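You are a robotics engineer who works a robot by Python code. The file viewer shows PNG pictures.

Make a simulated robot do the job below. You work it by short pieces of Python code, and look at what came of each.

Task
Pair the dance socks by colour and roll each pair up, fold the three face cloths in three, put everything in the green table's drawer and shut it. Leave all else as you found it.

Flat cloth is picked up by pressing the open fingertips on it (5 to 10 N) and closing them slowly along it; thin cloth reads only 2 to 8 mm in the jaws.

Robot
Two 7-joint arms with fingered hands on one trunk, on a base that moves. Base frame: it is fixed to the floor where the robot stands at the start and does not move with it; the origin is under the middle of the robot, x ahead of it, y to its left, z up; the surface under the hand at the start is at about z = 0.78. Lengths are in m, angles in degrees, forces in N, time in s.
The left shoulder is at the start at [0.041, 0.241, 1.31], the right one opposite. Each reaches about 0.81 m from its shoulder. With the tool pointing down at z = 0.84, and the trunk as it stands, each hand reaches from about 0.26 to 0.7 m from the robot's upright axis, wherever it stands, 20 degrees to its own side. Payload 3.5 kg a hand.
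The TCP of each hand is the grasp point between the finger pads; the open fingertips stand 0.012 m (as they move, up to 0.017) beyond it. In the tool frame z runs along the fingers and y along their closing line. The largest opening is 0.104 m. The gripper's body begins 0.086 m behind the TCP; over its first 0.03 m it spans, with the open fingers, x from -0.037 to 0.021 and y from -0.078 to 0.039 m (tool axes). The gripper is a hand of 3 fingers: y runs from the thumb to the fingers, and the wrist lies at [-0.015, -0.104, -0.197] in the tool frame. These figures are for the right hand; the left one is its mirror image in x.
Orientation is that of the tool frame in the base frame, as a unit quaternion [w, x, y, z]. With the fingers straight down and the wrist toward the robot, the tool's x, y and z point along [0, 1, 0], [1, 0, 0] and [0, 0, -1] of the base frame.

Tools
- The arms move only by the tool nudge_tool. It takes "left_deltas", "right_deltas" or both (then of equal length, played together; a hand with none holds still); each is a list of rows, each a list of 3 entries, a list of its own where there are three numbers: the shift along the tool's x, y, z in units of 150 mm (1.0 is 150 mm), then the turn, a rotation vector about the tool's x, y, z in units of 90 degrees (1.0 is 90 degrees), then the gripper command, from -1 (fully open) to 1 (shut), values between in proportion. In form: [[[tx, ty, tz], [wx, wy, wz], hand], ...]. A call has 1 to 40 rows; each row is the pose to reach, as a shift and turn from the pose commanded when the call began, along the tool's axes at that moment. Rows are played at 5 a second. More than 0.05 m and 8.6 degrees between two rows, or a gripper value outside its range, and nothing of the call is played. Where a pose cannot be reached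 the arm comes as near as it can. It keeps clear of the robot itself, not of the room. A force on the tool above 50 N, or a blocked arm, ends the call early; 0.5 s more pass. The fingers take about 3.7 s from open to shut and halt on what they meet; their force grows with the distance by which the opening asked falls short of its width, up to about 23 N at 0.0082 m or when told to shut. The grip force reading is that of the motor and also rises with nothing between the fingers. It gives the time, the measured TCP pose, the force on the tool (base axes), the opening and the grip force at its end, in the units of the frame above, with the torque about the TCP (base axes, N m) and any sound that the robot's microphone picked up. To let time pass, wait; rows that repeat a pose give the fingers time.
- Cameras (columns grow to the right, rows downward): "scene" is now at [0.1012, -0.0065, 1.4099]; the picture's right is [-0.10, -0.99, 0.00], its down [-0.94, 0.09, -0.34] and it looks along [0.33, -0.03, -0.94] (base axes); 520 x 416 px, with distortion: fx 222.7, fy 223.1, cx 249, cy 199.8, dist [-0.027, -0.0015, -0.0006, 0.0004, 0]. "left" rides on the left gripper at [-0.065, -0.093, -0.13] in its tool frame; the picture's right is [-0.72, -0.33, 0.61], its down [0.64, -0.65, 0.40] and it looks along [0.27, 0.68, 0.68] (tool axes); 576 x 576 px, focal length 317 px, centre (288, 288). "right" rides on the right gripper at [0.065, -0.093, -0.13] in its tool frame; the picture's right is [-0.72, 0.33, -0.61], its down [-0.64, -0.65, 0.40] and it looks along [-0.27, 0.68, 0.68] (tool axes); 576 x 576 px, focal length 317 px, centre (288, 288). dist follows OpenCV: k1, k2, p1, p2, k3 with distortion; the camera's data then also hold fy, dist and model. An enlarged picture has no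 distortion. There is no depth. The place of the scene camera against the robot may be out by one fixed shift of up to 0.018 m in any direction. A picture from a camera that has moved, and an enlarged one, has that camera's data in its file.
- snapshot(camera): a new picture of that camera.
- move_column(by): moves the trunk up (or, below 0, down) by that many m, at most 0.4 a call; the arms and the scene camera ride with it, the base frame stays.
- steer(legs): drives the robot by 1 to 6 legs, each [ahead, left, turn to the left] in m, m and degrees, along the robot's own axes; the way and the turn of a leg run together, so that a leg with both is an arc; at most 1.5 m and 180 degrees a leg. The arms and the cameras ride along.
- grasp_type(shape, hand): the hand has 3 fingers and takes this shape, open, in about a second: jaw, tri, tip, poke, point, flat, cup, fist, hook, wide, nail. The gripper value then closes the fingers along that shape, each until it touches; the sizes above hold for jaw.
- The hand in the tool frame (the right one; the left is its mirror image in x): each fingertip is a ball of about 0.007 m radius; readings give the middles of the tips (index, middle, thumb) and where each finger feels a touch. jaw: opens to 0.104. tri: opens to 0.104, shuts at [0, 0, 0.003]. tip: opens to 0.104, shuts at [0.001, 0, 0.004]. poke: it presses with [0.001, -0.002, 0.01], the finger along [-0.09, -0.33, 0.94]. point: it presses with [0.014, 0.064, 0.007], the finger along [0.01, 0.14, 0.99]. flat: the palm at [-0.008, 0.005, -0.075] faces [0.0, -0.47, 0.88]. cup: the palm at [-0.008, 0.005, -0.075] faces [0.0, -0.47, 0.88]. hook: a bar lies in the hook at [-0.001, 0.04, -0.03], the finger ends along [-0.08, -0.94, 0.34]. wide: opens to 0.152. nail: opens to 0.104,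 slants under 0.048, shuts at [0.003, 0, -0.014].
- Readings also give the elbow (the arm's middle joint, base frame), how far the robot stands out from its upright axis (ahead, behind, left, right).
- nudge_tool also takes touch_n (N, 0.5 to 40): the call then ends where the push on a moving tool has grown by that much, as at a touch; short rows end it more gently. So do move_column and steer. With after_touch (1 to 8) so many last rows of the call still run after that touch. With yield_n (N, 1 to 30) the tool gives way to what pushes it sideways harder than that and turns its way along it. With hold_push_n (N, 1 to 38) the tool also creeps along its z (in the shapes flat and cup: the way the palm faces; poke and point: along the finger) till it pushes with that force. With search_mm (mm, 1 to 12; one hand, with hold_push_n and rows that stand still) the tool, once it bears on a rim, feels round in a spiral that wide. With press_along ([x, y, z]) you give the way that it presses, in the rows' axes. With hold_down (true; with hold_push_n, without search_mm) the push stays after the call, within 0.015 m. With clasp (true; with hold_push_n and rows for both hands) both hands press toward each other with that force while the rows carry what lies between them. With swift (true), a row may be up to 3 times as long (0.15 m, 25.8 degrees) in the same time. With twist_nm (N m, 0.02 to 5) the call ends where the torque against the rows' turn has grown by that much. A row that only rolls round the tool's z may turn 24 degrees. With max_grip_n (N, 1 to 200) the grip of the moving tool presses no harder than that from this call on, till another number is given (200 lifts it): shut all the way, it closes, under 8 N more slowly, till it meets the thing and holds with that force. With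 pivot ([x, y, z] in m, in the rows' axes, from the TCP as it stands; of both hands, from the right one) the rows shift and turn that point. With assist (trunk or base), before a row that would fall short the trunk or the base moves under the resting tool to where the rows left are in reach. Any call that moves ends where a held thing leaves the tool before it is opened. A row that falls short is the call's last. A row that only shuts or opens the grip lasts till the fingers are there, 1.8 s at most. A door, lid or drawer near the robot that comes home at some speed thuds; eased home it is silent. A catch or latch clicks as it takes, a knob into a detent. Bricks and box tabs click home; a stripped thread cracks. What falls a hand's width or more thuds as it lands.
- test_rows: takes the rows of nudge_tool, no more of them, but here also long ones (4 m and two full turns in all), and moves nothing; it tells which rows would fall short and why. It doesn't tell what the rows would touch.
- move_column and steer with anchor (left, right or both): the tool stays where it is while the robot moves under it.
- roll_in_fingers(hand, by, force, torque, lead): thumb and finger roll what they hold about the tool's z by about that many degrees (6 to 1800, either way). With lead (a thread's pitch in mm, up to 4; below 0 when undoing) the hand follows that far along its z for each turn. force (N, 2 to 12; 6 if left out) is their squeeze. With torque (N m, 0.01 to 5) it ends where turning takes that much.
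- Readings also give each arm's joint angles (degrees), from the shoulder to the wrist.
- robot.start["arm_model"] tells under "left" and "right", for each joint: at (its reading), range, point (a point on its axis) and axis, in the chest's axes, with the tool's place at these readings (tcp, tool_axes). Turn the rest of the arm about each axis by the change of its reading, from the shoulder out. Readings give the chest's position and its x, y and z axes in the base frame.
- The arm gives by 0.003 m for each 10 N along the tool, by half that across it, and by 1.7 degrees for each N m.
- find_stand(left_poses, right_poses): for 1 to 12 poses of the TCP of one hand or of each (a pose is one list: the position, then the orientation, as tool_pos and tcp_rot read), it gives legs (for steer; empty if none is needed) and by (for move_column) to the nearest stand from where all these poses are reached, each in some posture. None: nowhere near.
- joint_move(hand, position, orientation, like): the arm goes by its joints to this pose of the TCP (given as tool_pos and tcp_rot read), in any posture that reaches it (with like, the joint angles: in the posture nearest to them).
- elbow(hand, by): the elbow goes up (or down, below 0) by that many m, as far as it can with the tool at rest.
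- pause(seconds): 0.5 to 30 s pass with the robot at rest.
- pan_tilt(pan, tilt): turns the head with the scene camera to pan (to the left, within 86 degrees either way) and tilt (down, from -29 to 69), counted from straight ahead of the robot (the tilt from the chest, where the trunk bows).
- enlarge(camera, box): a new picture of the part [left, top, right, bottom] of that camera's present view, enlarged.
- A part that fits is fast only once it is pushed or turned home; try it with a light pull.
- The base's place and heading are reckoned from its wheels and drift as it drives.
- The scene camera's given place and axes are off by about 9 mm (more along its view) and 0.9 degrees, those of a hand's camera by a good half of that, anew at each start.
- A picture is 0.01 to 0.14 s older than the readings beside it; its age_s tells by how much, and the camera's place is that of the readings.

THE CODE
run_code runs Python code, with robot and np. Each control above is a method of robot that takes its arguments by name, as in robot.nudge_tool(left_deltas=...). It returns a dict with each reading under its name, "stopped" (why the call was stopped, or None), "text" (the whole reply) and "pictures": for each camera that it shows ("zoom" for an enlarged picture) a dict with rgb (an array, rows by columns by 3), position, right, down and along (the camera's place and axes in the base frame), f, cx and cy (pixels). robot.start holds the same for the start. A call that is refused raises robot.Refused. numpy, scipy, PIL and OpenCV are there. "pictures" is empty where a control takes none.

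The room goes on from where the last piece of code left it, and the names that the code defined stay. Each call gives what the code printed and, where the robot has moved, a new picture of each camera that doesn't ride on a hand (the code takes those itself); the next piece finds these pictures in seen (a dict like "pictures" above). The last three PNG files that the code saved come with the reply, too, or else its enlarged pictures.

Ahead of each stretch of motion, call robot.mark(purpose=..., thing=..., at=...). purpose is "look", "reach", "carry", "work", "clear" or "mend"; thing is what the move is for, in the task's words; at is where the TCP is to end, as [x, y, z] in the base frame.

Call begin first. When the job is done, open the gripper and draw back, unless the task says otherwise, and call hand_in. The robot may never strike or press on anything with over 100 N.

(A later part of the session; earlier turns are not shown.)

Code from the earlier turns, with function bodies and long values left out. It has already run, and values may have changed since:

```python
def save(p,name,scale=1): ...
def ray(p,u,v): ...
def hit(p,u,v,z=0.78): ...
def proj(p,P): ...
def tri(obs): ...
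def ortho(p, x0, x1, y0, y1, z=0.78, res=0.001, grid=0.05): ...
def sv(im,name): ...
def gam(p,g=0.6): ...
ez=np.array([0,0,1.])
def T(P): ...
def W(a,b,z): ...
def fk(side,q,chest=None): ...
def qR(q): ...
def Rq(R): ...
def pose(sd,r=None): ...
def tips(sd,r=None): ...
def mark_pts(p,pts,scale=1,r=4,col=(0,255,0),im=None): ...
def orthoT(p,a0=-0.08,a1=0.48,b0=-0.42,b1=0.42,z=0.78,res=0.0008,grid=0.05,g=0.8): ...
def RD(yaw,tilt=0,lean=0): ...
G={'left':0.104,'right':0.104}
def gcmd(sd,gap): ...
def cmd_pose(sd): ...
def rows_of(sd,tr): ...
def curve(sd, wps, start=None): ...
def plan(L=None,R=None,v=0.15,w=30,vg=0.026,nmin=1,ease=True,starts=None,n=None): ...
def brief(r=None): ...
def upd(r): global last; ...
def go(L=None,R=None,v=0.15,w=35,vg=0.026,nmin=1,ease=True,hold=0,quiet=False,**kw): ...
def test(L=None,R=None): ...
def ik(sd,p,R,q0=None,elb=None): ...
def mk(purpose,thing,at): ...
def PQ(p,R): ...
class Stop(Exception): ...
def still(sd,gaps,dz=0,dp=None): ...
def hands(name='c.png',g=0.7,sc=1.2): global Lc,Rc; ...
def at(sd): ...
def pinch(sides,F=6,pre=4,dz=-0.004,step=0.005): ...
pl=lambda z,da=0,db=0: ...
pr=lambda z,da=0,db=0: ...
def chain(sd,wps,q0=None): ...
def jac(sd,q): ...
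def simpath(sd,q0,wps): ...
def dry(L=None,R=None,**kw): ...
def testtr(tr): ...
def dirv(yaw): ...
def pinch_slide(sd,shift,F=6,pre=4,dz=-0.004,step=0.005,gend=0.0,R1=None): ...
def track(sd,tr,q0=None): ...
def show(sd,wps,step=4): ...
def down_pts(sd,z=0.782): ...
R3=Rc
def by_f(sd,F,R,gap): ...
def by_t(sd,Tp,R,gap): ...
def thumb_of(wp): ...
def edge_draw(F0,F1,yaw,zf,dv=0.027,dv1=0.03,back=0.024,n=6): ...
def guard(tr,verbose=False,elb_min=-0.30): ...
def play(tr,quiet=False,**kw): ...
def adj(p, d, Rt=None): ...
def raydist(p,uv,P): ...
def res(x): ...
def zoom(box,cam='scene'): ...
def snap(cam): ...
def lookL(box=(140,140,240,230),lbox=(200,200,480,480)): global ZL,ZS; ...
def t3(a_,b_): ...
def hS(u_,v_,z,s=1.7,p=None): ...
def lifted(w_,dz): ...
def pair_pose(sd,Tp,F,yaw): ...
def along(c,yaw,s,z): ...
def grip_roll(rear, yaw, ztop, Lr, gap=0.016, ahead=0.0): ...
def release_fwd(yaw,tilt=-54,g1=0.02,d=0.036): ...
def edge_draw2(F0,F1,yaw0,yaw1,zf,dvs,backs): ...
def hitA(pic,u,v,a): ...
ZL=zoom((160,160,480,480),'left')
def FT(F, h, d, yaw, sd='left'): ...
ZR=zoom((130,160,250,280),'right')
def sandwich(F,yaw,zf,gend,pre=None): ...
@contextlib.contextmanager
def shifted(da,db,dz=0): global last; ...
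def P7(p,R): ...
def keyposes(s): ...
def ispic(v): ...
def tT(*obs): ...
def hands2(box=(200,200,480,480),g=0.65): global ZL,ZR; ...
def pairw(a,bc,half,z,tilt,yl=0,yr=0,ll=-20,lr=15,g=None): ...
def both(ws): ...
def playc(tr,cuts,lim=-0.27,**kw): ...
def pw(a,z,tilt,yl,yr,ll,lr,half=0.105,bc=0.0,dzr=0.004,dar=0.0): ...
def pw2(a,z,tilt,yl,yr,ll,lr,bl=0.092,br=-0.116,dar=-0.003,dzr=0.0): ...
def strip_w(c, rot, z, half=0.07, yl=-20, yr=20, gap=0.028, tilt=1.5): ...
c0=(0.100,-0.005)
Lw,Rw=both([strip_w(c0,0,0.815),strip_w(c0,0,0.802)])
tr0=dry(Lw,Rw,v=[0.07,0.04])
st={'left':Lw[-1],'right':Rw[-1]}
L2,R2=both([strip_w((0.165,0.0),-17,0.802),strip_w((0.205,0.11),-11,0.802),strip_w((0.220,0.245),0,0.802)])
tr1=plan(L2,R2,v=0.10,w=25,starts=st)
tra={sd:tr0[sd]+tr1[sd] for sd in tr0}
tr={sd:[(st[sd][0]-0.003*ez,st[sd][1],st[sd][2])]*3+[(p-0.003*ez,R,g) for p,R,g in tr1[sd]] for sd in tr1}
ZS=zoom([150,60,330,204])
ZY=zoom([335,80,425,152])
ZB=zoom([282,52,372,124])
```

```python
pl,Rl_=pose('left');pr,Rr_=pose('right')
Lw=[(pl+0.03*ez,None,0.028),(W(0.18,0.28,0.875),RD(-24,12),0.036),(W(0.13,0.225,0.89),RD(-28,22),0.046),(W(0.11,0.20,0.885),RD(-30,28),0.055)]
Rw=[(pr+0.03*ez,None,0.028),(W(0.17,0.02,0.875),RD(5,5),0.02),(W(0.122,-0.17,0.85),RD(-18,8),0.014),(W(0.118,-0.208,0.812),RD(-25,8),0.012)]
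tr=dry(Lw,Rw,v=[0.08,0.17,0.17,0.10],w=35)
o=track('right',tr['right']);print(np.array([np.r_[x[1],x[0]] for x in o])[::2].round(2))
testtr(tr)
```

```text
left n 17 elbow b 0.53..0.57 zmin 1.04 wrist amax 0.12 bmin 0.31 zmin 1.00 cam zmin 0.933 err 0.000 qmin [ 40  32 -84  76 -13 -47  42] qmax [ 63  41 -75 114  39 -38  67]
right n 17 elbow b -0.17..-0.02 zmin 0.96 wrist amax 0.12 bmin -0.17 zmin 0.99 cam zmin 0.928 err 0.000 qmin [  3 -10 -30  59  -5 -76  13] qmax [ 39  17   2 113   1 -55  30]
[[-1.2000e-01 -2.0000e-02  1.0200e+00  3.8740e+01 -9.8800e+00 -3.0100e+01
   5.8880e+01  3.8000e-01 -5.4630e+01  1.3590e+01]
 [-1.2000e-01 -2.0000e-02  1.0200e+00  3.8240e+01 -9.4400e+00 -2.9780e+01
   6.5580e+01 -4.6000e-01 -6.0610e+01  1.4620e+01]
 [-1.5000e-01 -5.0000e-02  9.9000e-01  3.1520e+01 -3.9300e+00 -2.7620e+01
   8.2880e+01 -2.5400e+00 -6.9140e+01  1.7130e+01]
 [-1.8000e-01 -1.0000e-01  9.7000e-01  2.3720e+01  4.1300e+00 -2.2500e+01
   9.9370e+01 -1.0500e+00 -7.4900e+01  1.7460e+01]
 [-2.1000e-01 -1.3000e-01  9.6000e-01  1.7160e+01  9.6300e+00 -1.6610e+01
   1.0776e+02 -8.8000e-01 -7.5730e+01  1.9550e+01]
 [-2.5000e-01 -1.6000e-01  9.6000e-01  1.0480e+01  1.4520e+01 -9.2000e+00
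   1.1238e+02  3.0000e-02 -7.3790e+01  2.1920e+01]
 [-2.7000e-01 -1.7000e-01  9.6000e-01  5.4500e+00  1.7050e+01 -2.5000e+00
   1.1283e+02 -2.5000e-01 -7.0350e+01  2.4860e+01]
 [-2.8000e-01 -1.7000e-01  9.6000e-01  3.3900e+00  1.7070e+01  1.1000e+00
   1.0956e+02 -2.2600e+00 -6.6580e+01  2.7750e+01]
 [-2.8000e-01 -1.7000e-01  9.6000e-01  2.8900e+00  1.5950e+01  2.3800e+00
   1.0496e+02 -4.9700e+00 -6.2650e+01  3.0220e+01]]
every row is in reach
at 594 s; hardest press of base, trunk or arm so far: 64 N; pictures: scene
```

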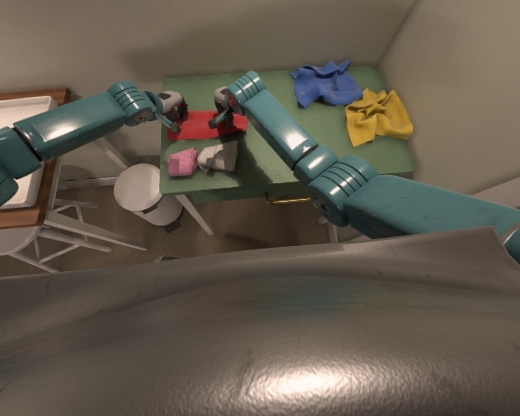

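```python
Rw=[(pr+0.03*ez,None,0.028),(W(0.17,0.02,0.875),RD(5,4),0.02),(W(0.127,-0.175,0.85),RD(-18,3),0.014),(W(0.123,-0.212,0.812),RD(-25,2),0.012)]
tr=dry(Lw,Rw,v=[0.08,0.17,0.17,0.10],w=35)
mk('reach','yellow face cloth',W(0.123,-0.212,0.795))
play(tr,quiet=True)
go(R=[(W(0.123,-0.212,0.790),None,None)],v=0.025,ease=False,touch_n=4)
save(gam(snap('right'),0.7),'c.png',1.2)
ZS=zoom([150,60,430,230]);sv(orthoT(ZS,res=0.0008),'a.png')
```

```text
left n 17 elbow b 0.53..0.57 zmin 1.04 wrist amax 0.12 bmin 0.31 zmin 1.00 cam zmin 0.934 err 0.000 qmin [ 40  32 -84  76 -13 -47  42] qmax [ 63  41 -75 114  39 -38  67]
right n 17 elbow b -0.18..-0.02 zmin 0.96 wrist amax 0.12 bmin -0.18 zmin 1.00 cam zmin 0.935 err 0.000 qmin [  8 -10 -30  59  -2 -78  13] qmax [ 39  18   3 111   3 -55  27]
t 599.7 stopped: stopped in row 5 (right hand): the force on the tool changed by as much as was asked; the commanded pose now lies on the row's line, as far along as the tool got
  l T [0.1097 0.2014 0.8849] yaw -30 zt [ 0.4  -0.24 -0.89] F [1.6, 0.8, 0.1] gap 0.0546 gf 0.1 elb [-0.15  0.56  1.04] q [40, 38, -74, 114, -12, -45, 66]
  r T [ 0.1238 -0.2121  0.795 ] yaw -25 zt [ 0.03 -0.01 -1.  ] F [-0.1, 0.6, 1.2] gap 0.0115 gf 0.0 elb [-0.25 -0.26  1.01] q [11, 37, -19, 99, 7, -65, 52]
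   > right joints allow a turn about the tool's z of: [140.0, -140.0]
   > hardest press of base, trunk or arm so far: 64 N
   > stops so far: 2
   > stopped in row 5 (right hand): the force on the tool changed by as much as was asked; the commanded pose now lies on the row's line, as far along as the tool got
at 600 s; hardest press of base, trunk or arm so far: 64 N; pictures: scene, c.png, a.png
```

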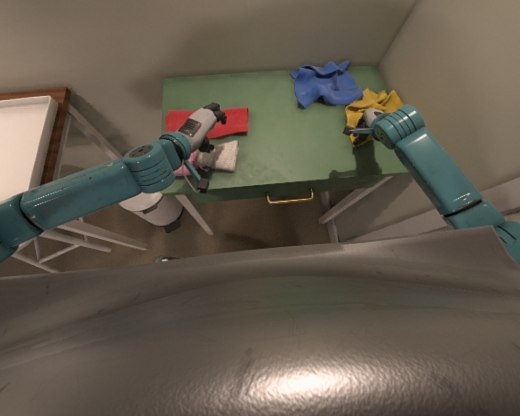

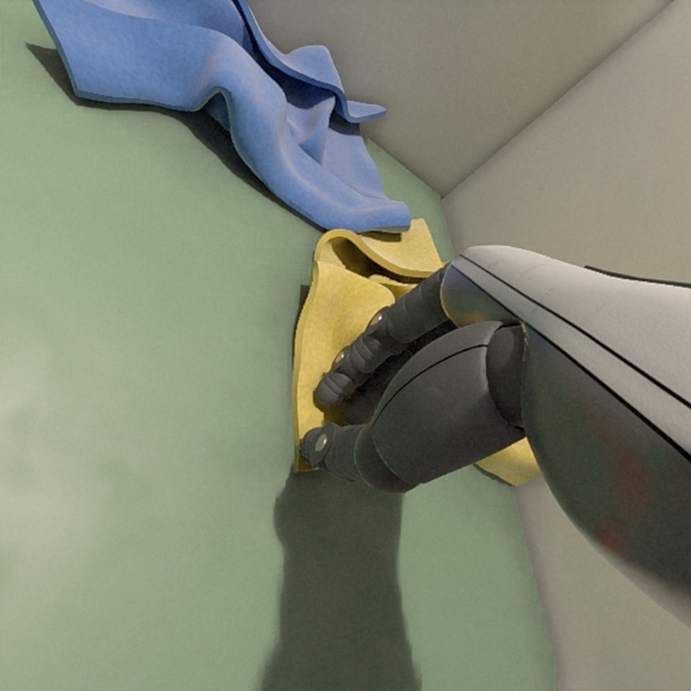

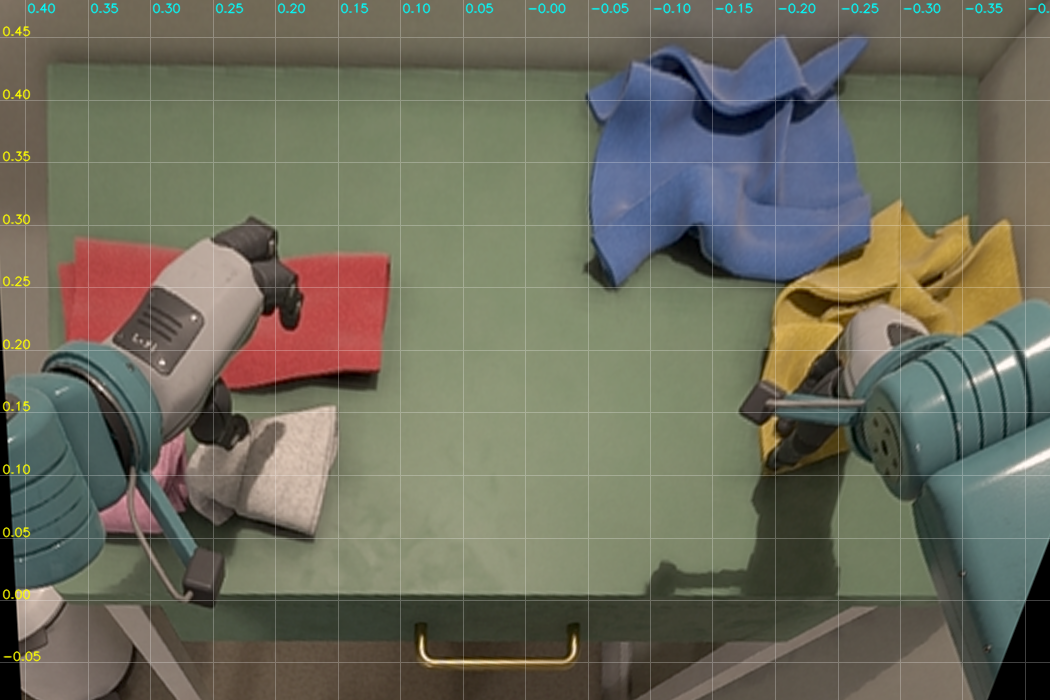

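```python
z=0.7935
Rw=[(W(0.118,-0.20,z),RD(-24,2),None),(W(0.095,-0.10,z),RD(-12,2),None),(W(0.092,0.025,z),RD(0,2),None)]
tr=dry(None,Rw,v=0.10,w=25)
mk('carry','yellow face cloth',W(0.092,0.025,z))
p,R=pose('right');tr['right']=[(W(0.1238,-0.2121,z),R,G['right'])]+tr['right']
play(tr,hold_push_n=4)
hands()
ZS=zoom([150,60,430,230]);sv(orthoT(ZS,res=0.0008),'a.png')
```

```text
right n 14 elbow b -0.26..-0.17 zmin 0.97 wrist amax 0.01 bmin -0.17 zmin 0.99 cam zmin 0.920 err 0.000 qmin [  9  21 -40 100  -5 -71  46] qmax [ 15  37 -19 109   6 -65  53]
t 603.2 stopped: None
  l T [0.1095 0.2012 0.8852] yaw -30 zt [ 0.4  -0.24 -0.89] F [1.0, 0.9, -0.1] gap 0.0546 gf 0.0 elb [-0.15  0.56  1.04] q [40, 38, -74, 114, -12, -45, 66]
  r T [0.0906 0.0239 0.7943] yaw 0 zt [ 0.04  0.   -1.  ] F [-0.3, 0.0, 4.8] gap 0.0132 gf 0.0 elb [-0.24 -0.17  0.97] q [14, 20, -38, 106, -5, -71, 44]
   > right joints allow a turn about the tool's z of: [50.0, -220.0]
   > hardest press of base, trunk or arm so far: 64 N
   > stops so far: 2
at 603 s; hardest press of base, trunk or arm so far: 64 N; pictures: scene, c.png, a.png
```

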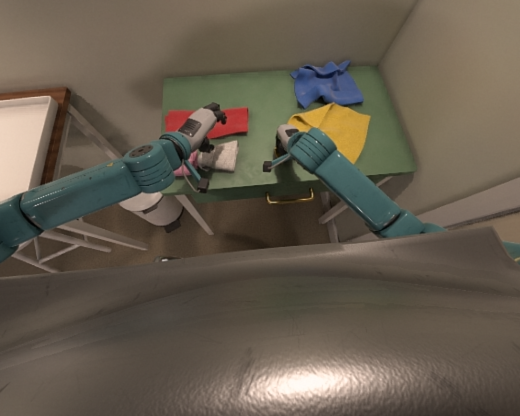

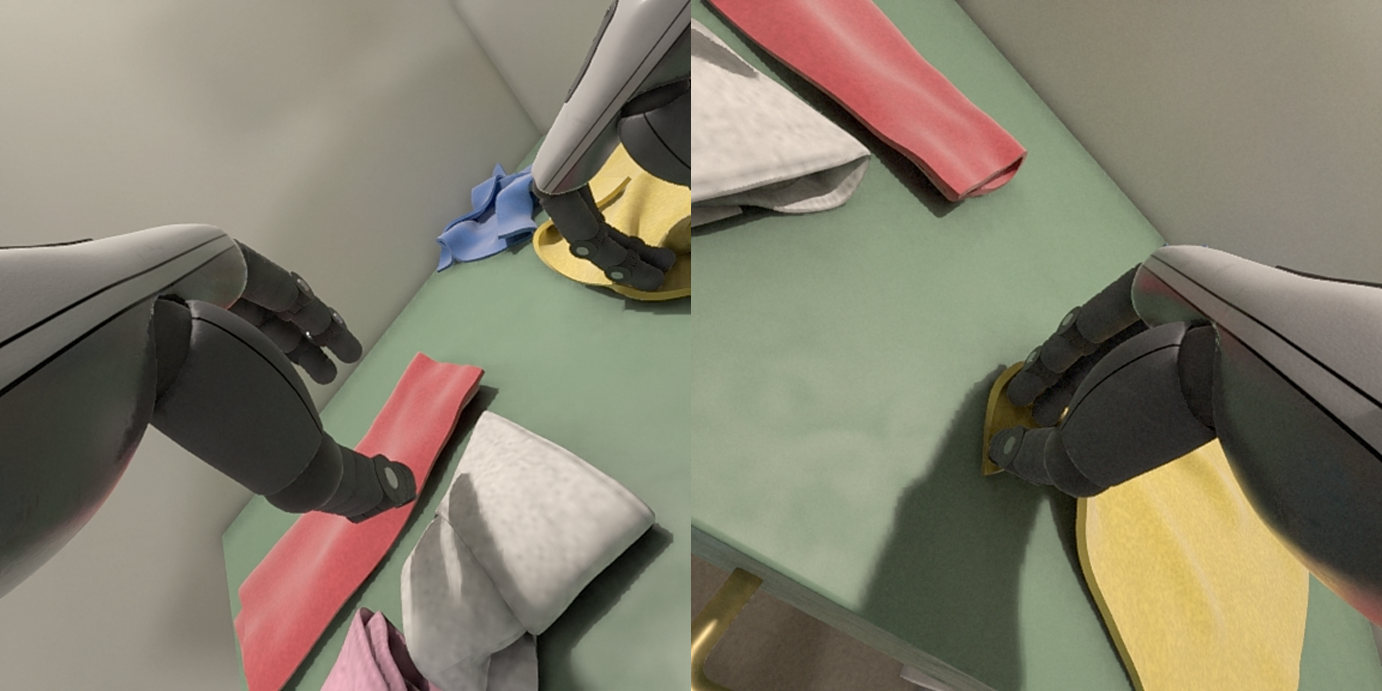

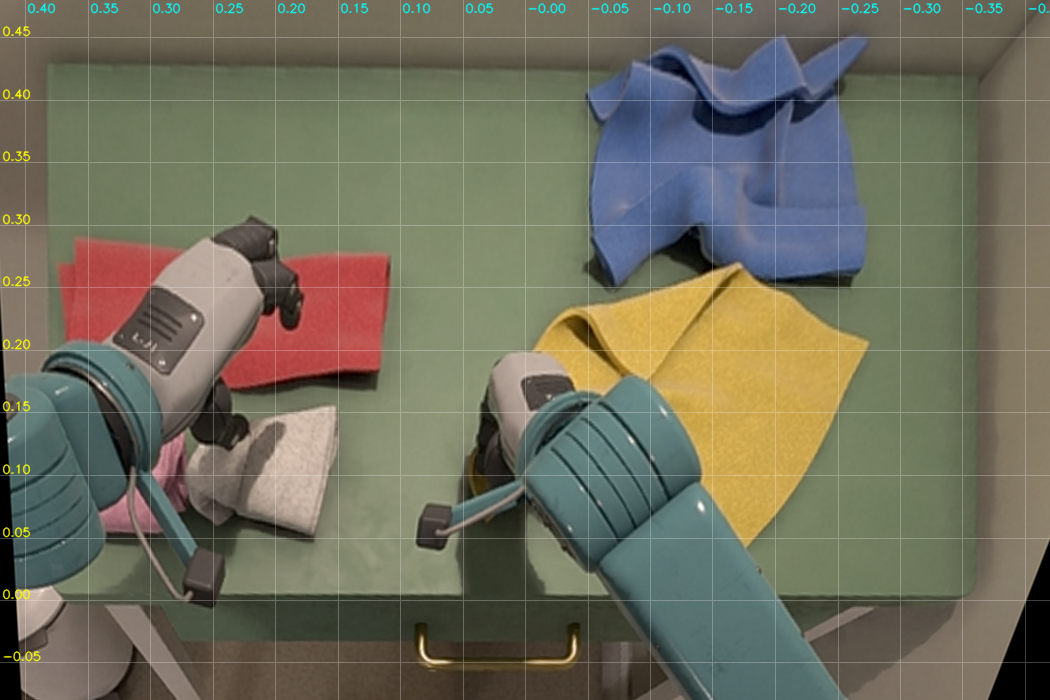

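```python
pr,Rr_=pose('right')
yl,yr=-38,12
Lw=[(W(0.10,0.19,0.885),RD(-32,28),0.055),(W(0.075,0.12,0.87),RD(-35,26),0.056),FT(W(0.082,0.025,0.84),0.066,0.022,yl,'left')]
Rw=[(pr+0.03*ez,None,0.02),(W(0.04,-0.07,0.855),RD(6,18),0.04),FT(W(0.01,-0.15,0.85),0.058,0.036,yr,'right')]
tr=dry(Lw,Rw,v=[0.08,0.13,0.12]);testtr(tr)
o=track('right',tr['right']);print(np.array([np.r_[x[1],x[0]] for x in o])[::2].round(2).tolist())
L3=Lw+[FT(W(0.082,0.02,0.79),0.066,0.0,yl,'left'),FT(W(0.03,0.05,0.79),0.064,0.03,-30,'left'),by_f('left',W(0.0,0.065,0.79),RD(-30,45),0.003)]
R3=Rw+[FT(W(0.01,-0.15,0.79),0.058,0.036,yr,'right'),FT(W(0.005,-0.15,0.79),0.04,0.033,yr,'right'),by_f('right',W(0.0,-0.15,0.79),RD(yr,40),0.003)]
t3_=plan(L3,R3);testtr(t3_)
o=track('right',t3_['right']);print(np.array([np.r_[x[1],x[0]] for x in o])[::3].round(2).tolist())
o=track('left',t3_['left']);print(np.array([np.r_[x[1],x[0]] for x in o])[::3].round(2).tolist())
```

```text
left n 12 elbow b 0.43..0.56 zmin 1.01 wrist amax -0.04 bmin 0.16 zmin 0.99 cam zmin 0.927 err 0.000 qmin [ 40  11 -83  96 -14 -53  59] qmax [ 42  38 -75 114  -7 -44  66]
right n 12 elbow b -0.30..-0.17 zmin 0.97 wrist amax -0.02 bmin -0.21 zmin 0.95 cam zmin 0.897 err 0.000 qmin [-41  20 -38 107 -33 -75  43] qmax [ 15  48   3 129  -4  -5  64]
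Traceback (most recent call last):
  File "code237", line 5, in <module>
    tr=dry(Lw,Rw,v=[0.08,0.13,0.12]);testtr(tr)
  File "code26", line 17, in dry
    tr=plan(L,R,**kw);guard(tr,True);return tr
                      ~~~~~^^^^^^^^^
  File "code41", line 10, in guard
    raise Stop('guard %s: elbow b %.3f..%.3f wrist b %.3f a %.3f cam %s'%(sd,eb_,ebm,wr[:,1].min(),wr[:,0].max(),cam.min(0)))
Stop: guard right: elbow b -0.303..-0.171 wrist b -0.209 a -0.021 cam [-0.17836691 -0.12103063  0.89673672]
at 603 s; hardest press of base, trunk or arm so far: 64 N; pictures: none, as the robot has not moved
```

```python
mk('carry','yellow face cloth',W(0.01,0.024,0.794))
r=upd(robot.steer(legs=[[-0.08,0.0,0]]));brief();print(r['robot x, y, heading'])
hands()
ZS=zoom([170,40,430,210]);sv(orthoT(ZS,res=0.0008,a0=-0.12),'a.png')
```

```text
t 604.9 stopped: None
  l T [0.0312 0.2016 0.8851] yaw -30 zt [ 0.4  -0.24 -0.89] F [1.0, 1.0, 0.4] gap 0.0546 gf 0.1 elb [-0.23  0.56  1.04] q [40, 38, -74, 114, -12, -45, 66]
  r T [0.0122 0.0252 0.7941] yaw 0 zt [ 0.04  0.   -1.  ] F [0.1, 0.8, 2.2] gap 0.0134 gf 0.1 elb [-0.31 -0.17  0.97] q [14, 20, -38, 106, -5, -71, 44]
   > hardest press of base, trunk or arm so far: 64 N
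   > stops so far: 2
[-0.1177, 0.1668, -9.5]
at 605 s; hardest press of base, trunk or arm so far: 64 N; pictures: scene, c.png, a.png
```

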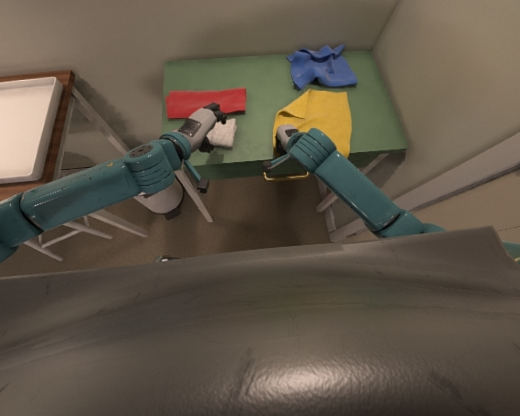

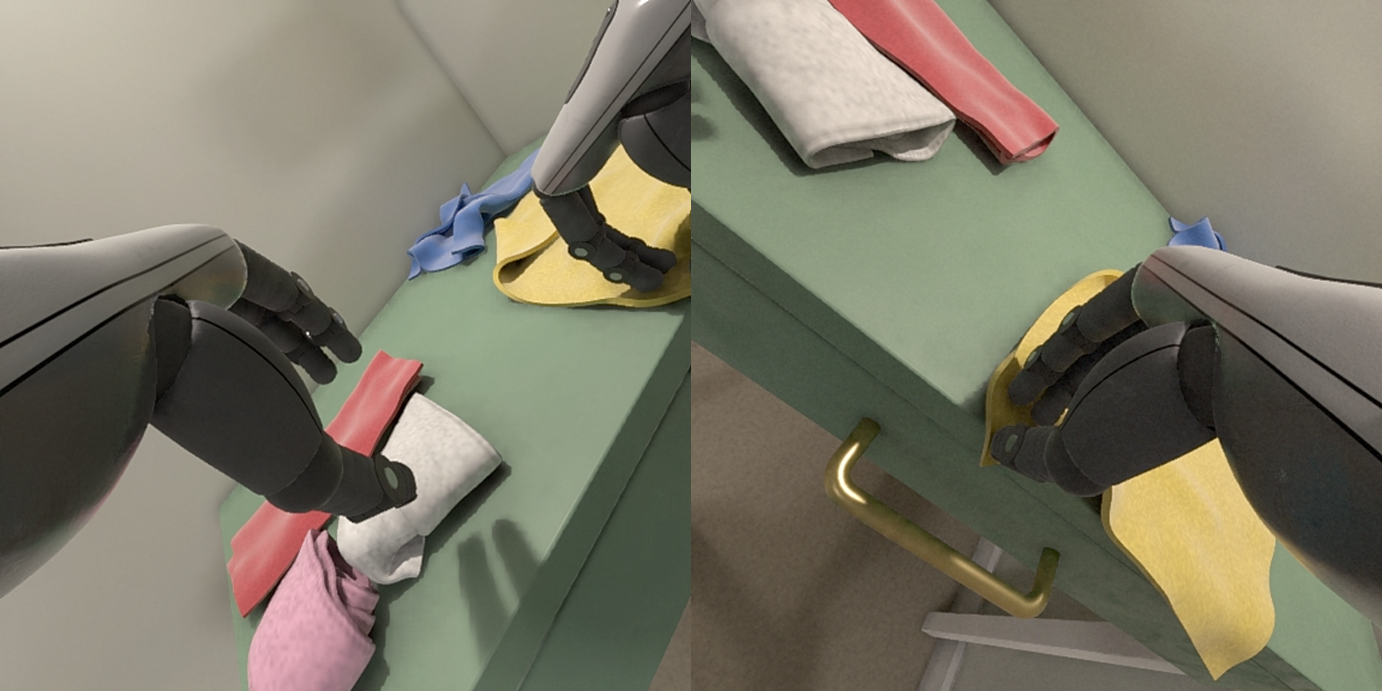

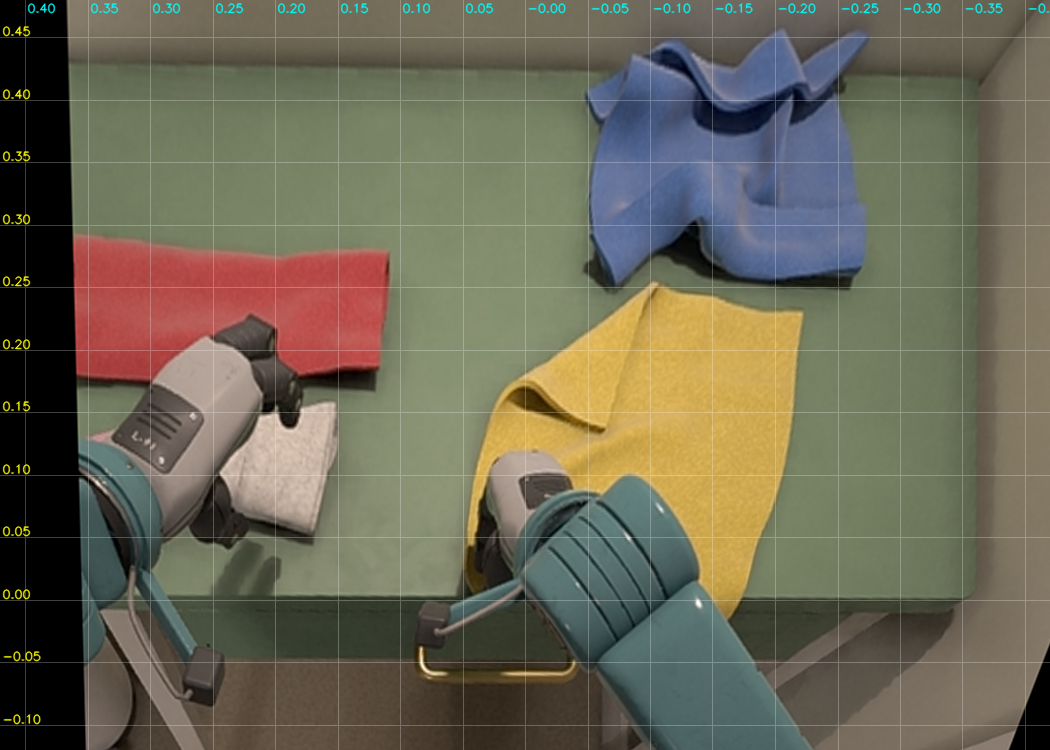

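```python
PR=snap('right')
for a_ in(-0.02,-0.03,-0.04): print(hitA(PR,525/1.2,679/1.2,a_).round(3))
print(T(hit(PR,(981-691)/1.2,465/1.2,0.781)).round(3))
pr,Rr_=pose('right')
yl,yr=-28,10
Lw=[(W(0.03,0.19,0.885),RD(-30,28),0.055),(W(0.005,0.125,0.865),RD(-29,30),0.056),FT(W(0.015,0.03,0.835),0.060,0.037,yl,'left')]
Rw=[(pr+0.025*ez,None,0.02),(W(-0.005,-0.07,0.845),RD(5,17),0.04),FT(W(0.005,-0.145,0.84),0.062,0.038,yr,'right')]
tr=dry(Lw,Rw,v=[0.08,0.13,0.12]);testtr(tr)
o=track('right',tr['right']);print(np.array([np.r_[x[1],x[0]] for x in o])[::2].round(2).tolist())
```

```text
[-0.02  -0.171  0.756]
[-0.03  -0.132  0.781]
[-0.04  -0.093  0.805]
[-0.013  0.032  0.781]
left n 11 elbow b 0.41..0.56 zmin 0.97 wrist amax -0.12 bmin 0.15 zmin 0.93 cam zmin 0.882 err 0.000 qmin [ 29   8 -79  89 -40 -51  66] qmax [ 40  38 -74 114 -13 -45  75]
right n 11 elbow b -0.29..-0.17 zmin 0.97 wrist amax -0.10 bmin -0.20 zmin 0.94 cam zmin 0.887 err 0.000 qmin [-24  20 -38 108 -23 -75  43] qmax [ 15  45  -7 122  -4 -12  57]
every row is in reach
[[-0.31, -0.17, 0.97, 14.11, 19.8, -37.95, 107.58, -4.89, -72.21, 43.51], [-0.32, -0.18, 0.97, 13.05, 22.22, -37.15, 113.2, -5.06, -72.94, 43.11], [-0.36, -0.24, 0.99, 4.95, 33.59, -31.97, 120.73, -4.61, -61.81, 44.86], [-0.4, -0.28, 1.02, -5.77, 42.72, -24.82, 122.37, -7.97, -45.72, 49.79], [-0.44, -0.29, 1.04, -17.14, 44.47, -15.49, 118.58, -16.33, -27.59, 55.53], [-0.47, -0.28, 1.03, -23.5, 39.89, -7.33, 112.65, -23.21, -12.48, 57.34]]
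at 605 s; hardest press of base, trunk or arm so far: 64 N; pictures: scene
```

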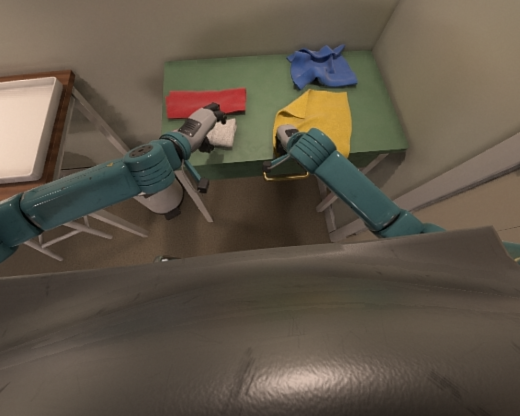

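```python
mk('reach','yellow face cloth',W(-0.025,-0.15,0.825))
go(Lw[:2],Rw[:2],v=[0.08,0.13],quiet=True)
r=upd(robot.elbow(hand='right',by=-0.04));brief()
tr=dry(Lw[2:],Rw[2:],v=0.12);testtr(tr)
o=track('right',tr['right']);print(np.array([np.r_[x[1],x[0]] for x in o])[::2].round(2).tolist())
ZS=zoom([230,90,380,210]);save(gam(ZS,0.8),'a.png',1.7)
hands()
```

```text
t 607.9 stopped: None
  l T [0.005  0.125  0.8655] yaw -29 zt [ 0.43 -0.24 -0.87] F [1.3, 0.3, -0.7] gap 0.0546 gf 0.0 elb [-0.24  0.5   1.  ] q [34, 24, -76, 108, -24, -51, 67]
  r T [-0.0053 -0.0703  0.845 ] yaw 5 zt [ 0.29  0.03 -0.96] F [0.2, 0.7, -0.2] gap 0.0401 gf 0.0 elb [-0.42 -0.2   0.97] q [-9, 24, -12, 123, 0, -51, 24]
   > hardest press of base, trunk or arm so far: 64 N
   > stops so far: 2
left n 5 elbow b 0.41..0.49 zmin 0.97 wrist amax -0.16 bmin 0.15 zmin 0.93 cam zmin 0.882 err 0.000 qmin [ 29   8 -78  90 -40 -51  68] qmax [ 33  22 -76 106 -26 -49  75]
right n 5 elbow b -0.25..-0.21 zmin 0.98 wrist amax -0.17 bmin -0.20 zmin 0.94 cam zmin 0.887 err 0.000 qmin [-24  25 -11 113   1 -46  24] qmax [-11  34  -2 122   4 -11  25]
every row is in reach
[[-0.43, -0.21, 0.98, -11.16, 25.42, -11.1, 122.3, 1.0, -46.4, 23.98], [-0.46, -0.24, 1.0, -19.62, 30.85, -5.58, 118.19, 3.26, -26.49, 24.69], [-0.48, -0.25, 1.02, -24.21, 33.69, -2.27, 112.8, 4.32, -11.42, 25.16]]
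at 608 s; hardest press of base, trunk or arm so far: 64 N; pictures: scene, a.png, c.png
```

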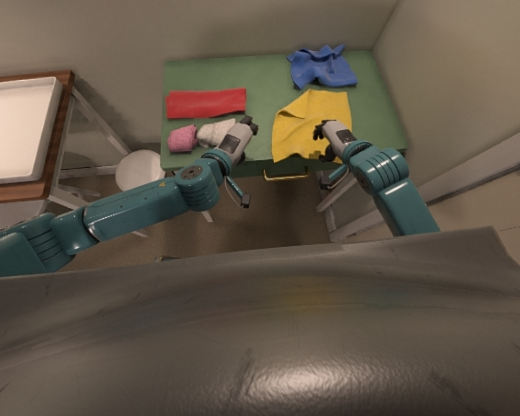

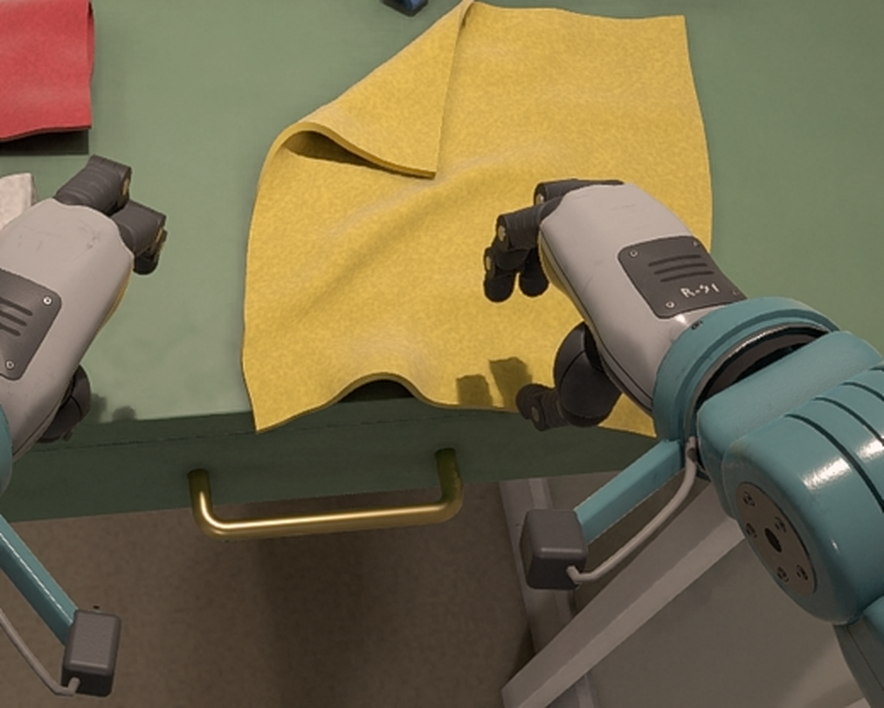

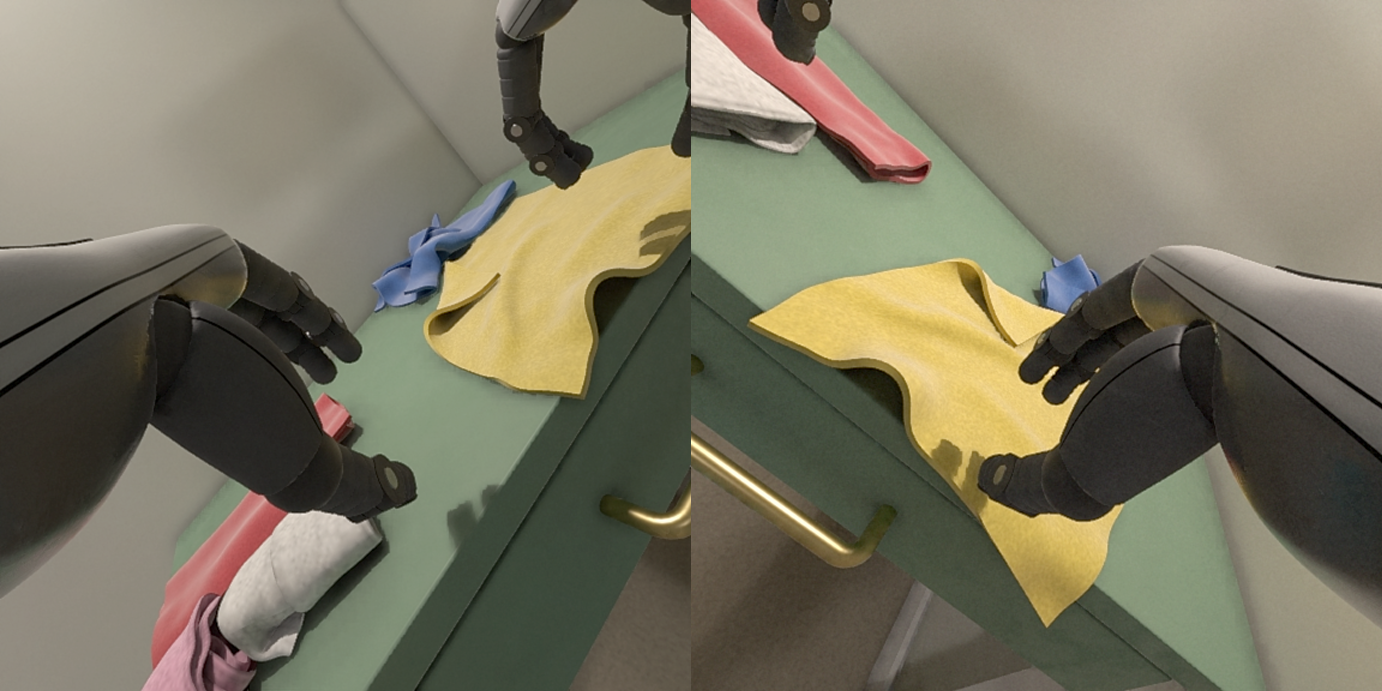

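```python
PL2=snap('left');PR2=snap('right')
Y1=tT((PL2,585/1.2,397/1.2),(PR2,58/1.2,322/1.2),(ZS,257/1.7,431/1.7))
Y2=tT((PR2,356/1.2,627/1.2),(PR,525/1.2,679/1.2))
for p,u,v in [(ZS,100/1.7,422/1.7),(ZS,240/1.7,413/1.7),(PL2,500/1.2,474/1.2),(PR2,20/1.2,277/1.2),(PR2,440/1.2,625/1.2)]:
    print(T(hit(p,u,v,0.7795)).round(4))
sv(orthoT(PR2,a0=-0.06,a1=0.1,b0=-0.22,b1=0.06,z=0.781,res=0.0003),'a.png')
```

```text
[-0.0116  0.0493  0.7828] [0.0031 0.0015 0.0028]
[-0.0199 -0.1724  0.7555] [0.0002 0.0002]
[0.0039 0.1283 0.7795]
[0.0022 0.0584 0.7795]
[0.006  0.1008 0.7795]
[-0.0012  0.0767  0.7795]
[-0.0024 -0.2167  0.7795]
at 608 s; hardest press of base, trunk or arm so far: 64 N; pictures: a.png
```

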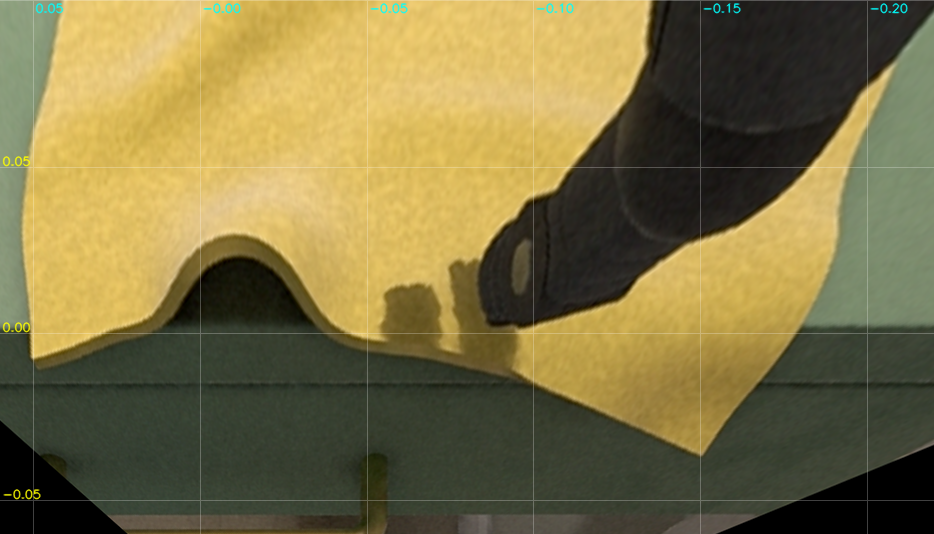

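```python
yl,yr=-28,10
Lw=[FT(W(0.012,0.045,0.83),0.060,0.037,yl,'left'),FT(W(0.011,0.033,0.802),0.060,0.037,yl,'left'),FT(W(0.011,0.033,0.7895),0.060,0.037,yl,'left')]
Rw=[FT(W(0.008,-0.150,0.835),0.062,0.038,yr,'right'),FT(W(0.008,-0.164,0.802),0.062,0.040,yr,'right'),FT(W(0.008,-0.164,0.7898),0.062,0.040,yr,'right')]
tr=dry(Lw,Rw,v=[0.11,0.06,0.025]);testtr(tr)
playc(tr,[])
hands2((180,180,500,500),g=0.8)
ZS=zoom([230,90,380,210]);save(gam(ZS,0.8),'a.png',1.7)
for sd in('left','right'): print(sd,[T(x).round(4).tolist() for x in tips(sd)])
```

```text
left n 11 elbow b 0.40..0.48 zmin 0.97 wrist amax -0.16 bmin 0.15 zmin 0.89 cam zmin 0.836 err 0.000 qmin [ 26   6 -78  80 -49 -51  68] qmax [ 33  22 -76 106 -27 -44  84]
right n 11 elbow b -0.25..-0.21 zmin 0.98 wrist amax -0.17 bmin -0.22 zmin 0.88 cam zmin 0.832 err 0.000 qmin [-23  26 -11  98   2 -46  23] qmax [-11  34  -3 122   6   1  25]
every row is in reach
elbow -0.245 [-20, 32, -5, 98, 5, 1, 23]
t 610.4 stopped: None
  l T [-0.0175  0.0456  0.7749] yaw -28 zt [ 0.47 -0.24 -0.85] F [1.1, 0.9, 2.6] gap 0.055 gf 0.0 elb [-0.27  0.4   0.97] q [26, 6, -78, 80, -50, -44, 84]
  r T [-0.0246 -0.1669  0.7742] yaw 10 zt [ 0.54  0.1  -0.84] F [0.2, 0.8, 0.6] gap 0.0567 gf 0.0 elb [-0.46 -0.24  1.01] q [-20, 32, -5, 98, 5, 1, 23]
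   > left joints allow a turn about the tool's z of: [150.0, -30.0]
   > right joints allow a turn about the tool's z of: [40.0, -270.0]
   > hardest press of base, trunk or arm so far: 64 N
   > stops so far: 2
left [[0.0073, 0.0258, 0.7908], [0.016, 0.0402, 0.7901], [-0.0427, 0.0601, 0.7532]]
right [[0.0061, -0.1563, 0.7902], [0.0088, -0.1717, 0.7901], [-0.0523, -0.1725, 0.7522]]
at 610 s; hardest press of base, trunk or arm so far: 64 N; pictures: scene, c.png, a.png
```

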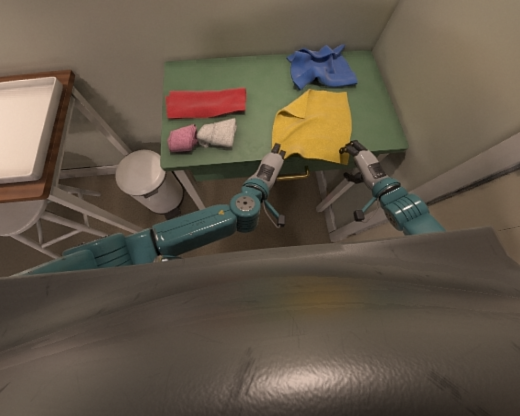

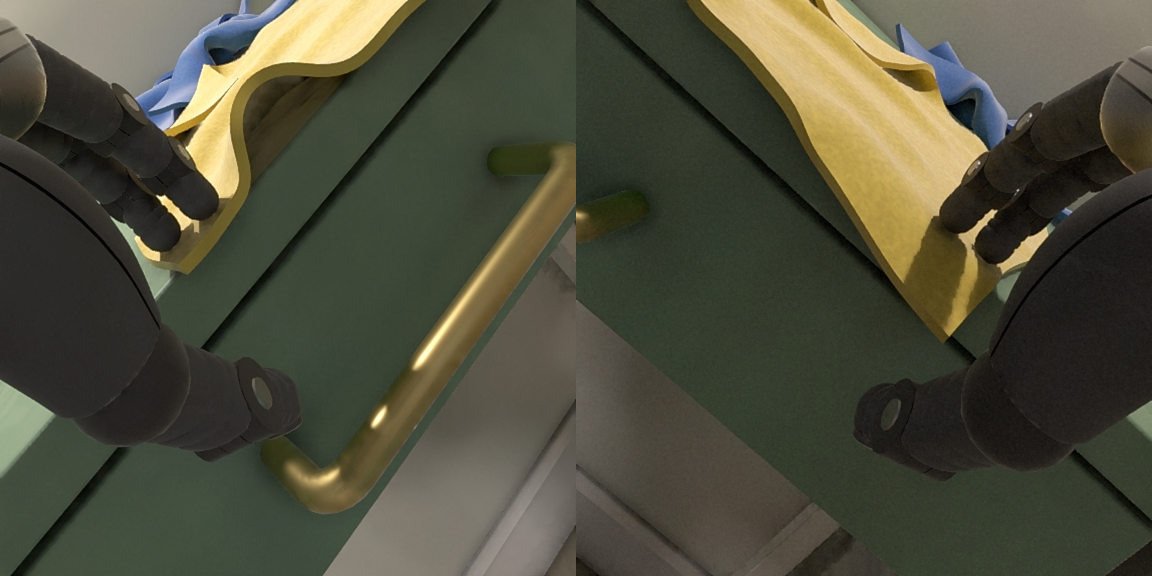

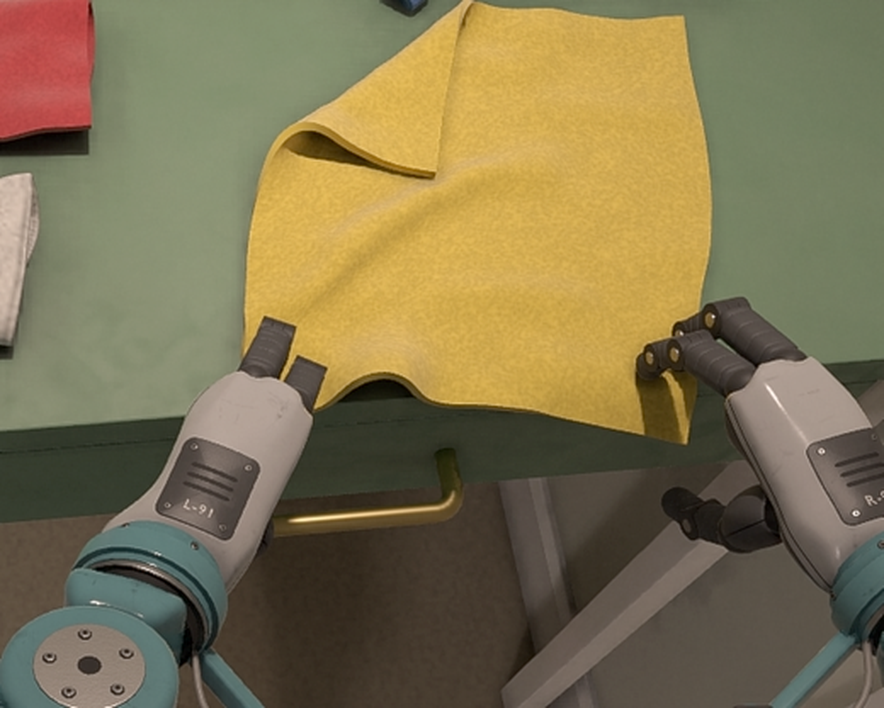

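```python
tT((ZR,947-576,342),(ZS,687/1.7,444/1.7))
for a_ in(-0.02,-0.025,-0.03): print(hitA(ZR,947-576,342,a_).round(4),hitA(ZS,687/1.7,444/1.7,a_).round(4))
print(T(hit(ZL,188,271,0.781)).round(4))
```

```text
[-0.029  -0.1702  0.7654] [0.0032 0.0032]
[-0.02   -0.1756  0.7629] [-0.02   -0.1772  0.7461]
[-0.025  -0.1742  0.765 ] [-0.025  -0.1716  0.7562]
[-0.03   -0.1728  0.7672] [-0.03   -0.1661  0.7664]
[-0.0114  0.0471  0.781 ]
at 610 s; hardest press of base, trunk or arm so far: 64 N; pictures: none, as the robot has not moved
```

```python
zf=0.7892
def PP(sd,Tp,F,yaw):
    # thumb (a,z), fingers (a,b,z)
    h=(F[0]-Tp[0])/np.cos(np.radians(yaw));return FT(W(*F),h,F[2]-Tp[1],yaw,sd)
Lw=[FT(W(0.009,0.035,zf),0.052,0.037,yl,'left'),FT(W(0.006,0.037,zf),0.031,0.034,yl,'left'),by_f('left',W(0.002,0.039,zf+0.0005),RD(yl,48),0.011)]
p,R,g=by_f('left',W(-0.001,0.040,zf+0.0015),RD(yl,47),0.003);Lw.append((p,R,0.0))
Rw=[PP('right',(-0.036,0.750),(0.016,-0.163,0.7895),yr),PP('right',(-0.015,0.753),(0.022,-0.163,0.794),yr),PP('right',(-0.014,0.772),(0.006,-0.164,0.794),yr)]
p,R,g=by_f('right',W(-0.002,-0.164,0.7912),RD(yr,46),0.003);Rw.append((p,R,0.0))
tr=dry(Lw,Rw,v=0.05,w=25)
for sd in tr: tr[sd]+=[tr[sd][-1]]*2
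testtr(tr)
o=track('right',tr['right']);print(np.array([np.r_[x[1],x[0]] for x in o])[::2].round(2).tolist())
```

```text
left n 14 elbow b 0.39..0.40 zmin 0.96 wrist amax -0.18 bmin 0.15 zmin 0.83 cam zmin 0.794 err 0.000 qmin [ 24   4 -82  66 -84 -47  86] qmax [ 25   6 -78  79 -52 -42 117]
right n 14 elbow b -0.24..-0.21 zmin 0.98 wrist amax -0.21 bmin -0.22 zmin 0.83 cam zmin 0.796 err 0.000 qmin [-19  25  -5  84   3   3  20] qmax [-15  32  -3  97   5  23  23]
every row is in reach
[[-0.46, -0.24, 1.0, -19.47, 31.54, -5.06, 96.91, 4.56, 2.73, 22.94], [-0.45, -0.23, 0.99, -17.04, 28.48, -4.74, 91.39, 3.49, 10.8, 21.54], [-0.45, -0.21, 0.98, -15.12, 25.66, -4.05, 85.72, 2.8, 20.2, 20.03], [-0.45, -0.21, 0.98, -15.25, 25.09, -3.6, 85.11, 2.76, 22.43, 19.64], [-0.45, -0.21, 0.99, -16.43, 25.29, -3.1, 86.93, 2.89, 21.61, 19.64], [-0.46, -0.21, 0.99, -17.43, 25.46, -2.73, 88.39, 2.99, 20.83, 19.64], [-0.46, -0.22, 0.99, -18.28, 25.8, -2.56, 89.94, 3.08, 19.23, 19.76], [-0.46, -0.22, 0.99, -18.46, 25.87, -2.54, 90.26, 3.1, 18.88, 19.79]]
at 610 s; hardest press of base, trunk or arm so far: 64 N; pictures: scene
```

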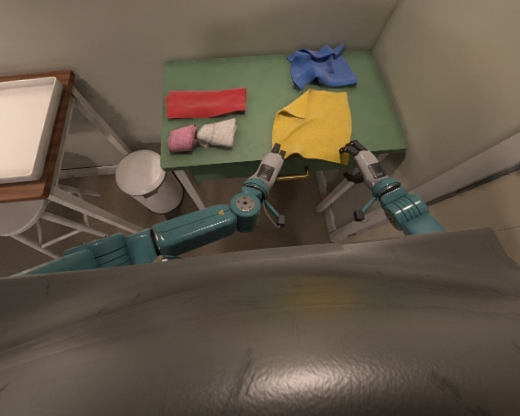

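```python
mk('work','yellow face cloth',W(-0.009,0.043,0.787))
playc(tr,[],max_grip_n=16)
hands2((180,180,500,500),g=0.8)
ZS=zoom([230,90,380,210]);save(gam(ZS,0.8),'a.png',1.7)
```

```text
elbow -0.215 [-18, 26, -2, 90, 3, 19, 19]
t 614.2 stopped: None
  l T [-0.0093  0.0425  0.7879] yaw -28 zt [ 0.65 -0.35 -0.68] F [1.0, 2.0, 2.3] gap 0.0 gf 16.3 elb [-0.28  0.39  0.96] q [24, 5, -80, 71, -81, -45, 112]
  r T [-0.0112 -0.1635  0.7865] yaw 10 zt [ 0.71  0.12 -0.69] F [-1.2, 2.0, 0.4] gap 0.0 gf 16.0 elb [-0.46 -0.22  0.99] q [-18, 26, -2, 90, 3, 19, 19]
   > left_mean force: [1.64, 1.38, 2.31]
   > right_mean force: [0.22, 1.47, 1.73]
   > left joints allow a turn about the tool's z of: [120.0, -30.0]
   > right joints allow a turn about the tool's z of: [40.0, -230.0]
   > hardest press of base, trunk or arm so far: 64 N
   > stops so far: 2
at 614 s; hardest press of base, trunk or arm so far: 64 N; pictures: scene, c.png, a.png
```

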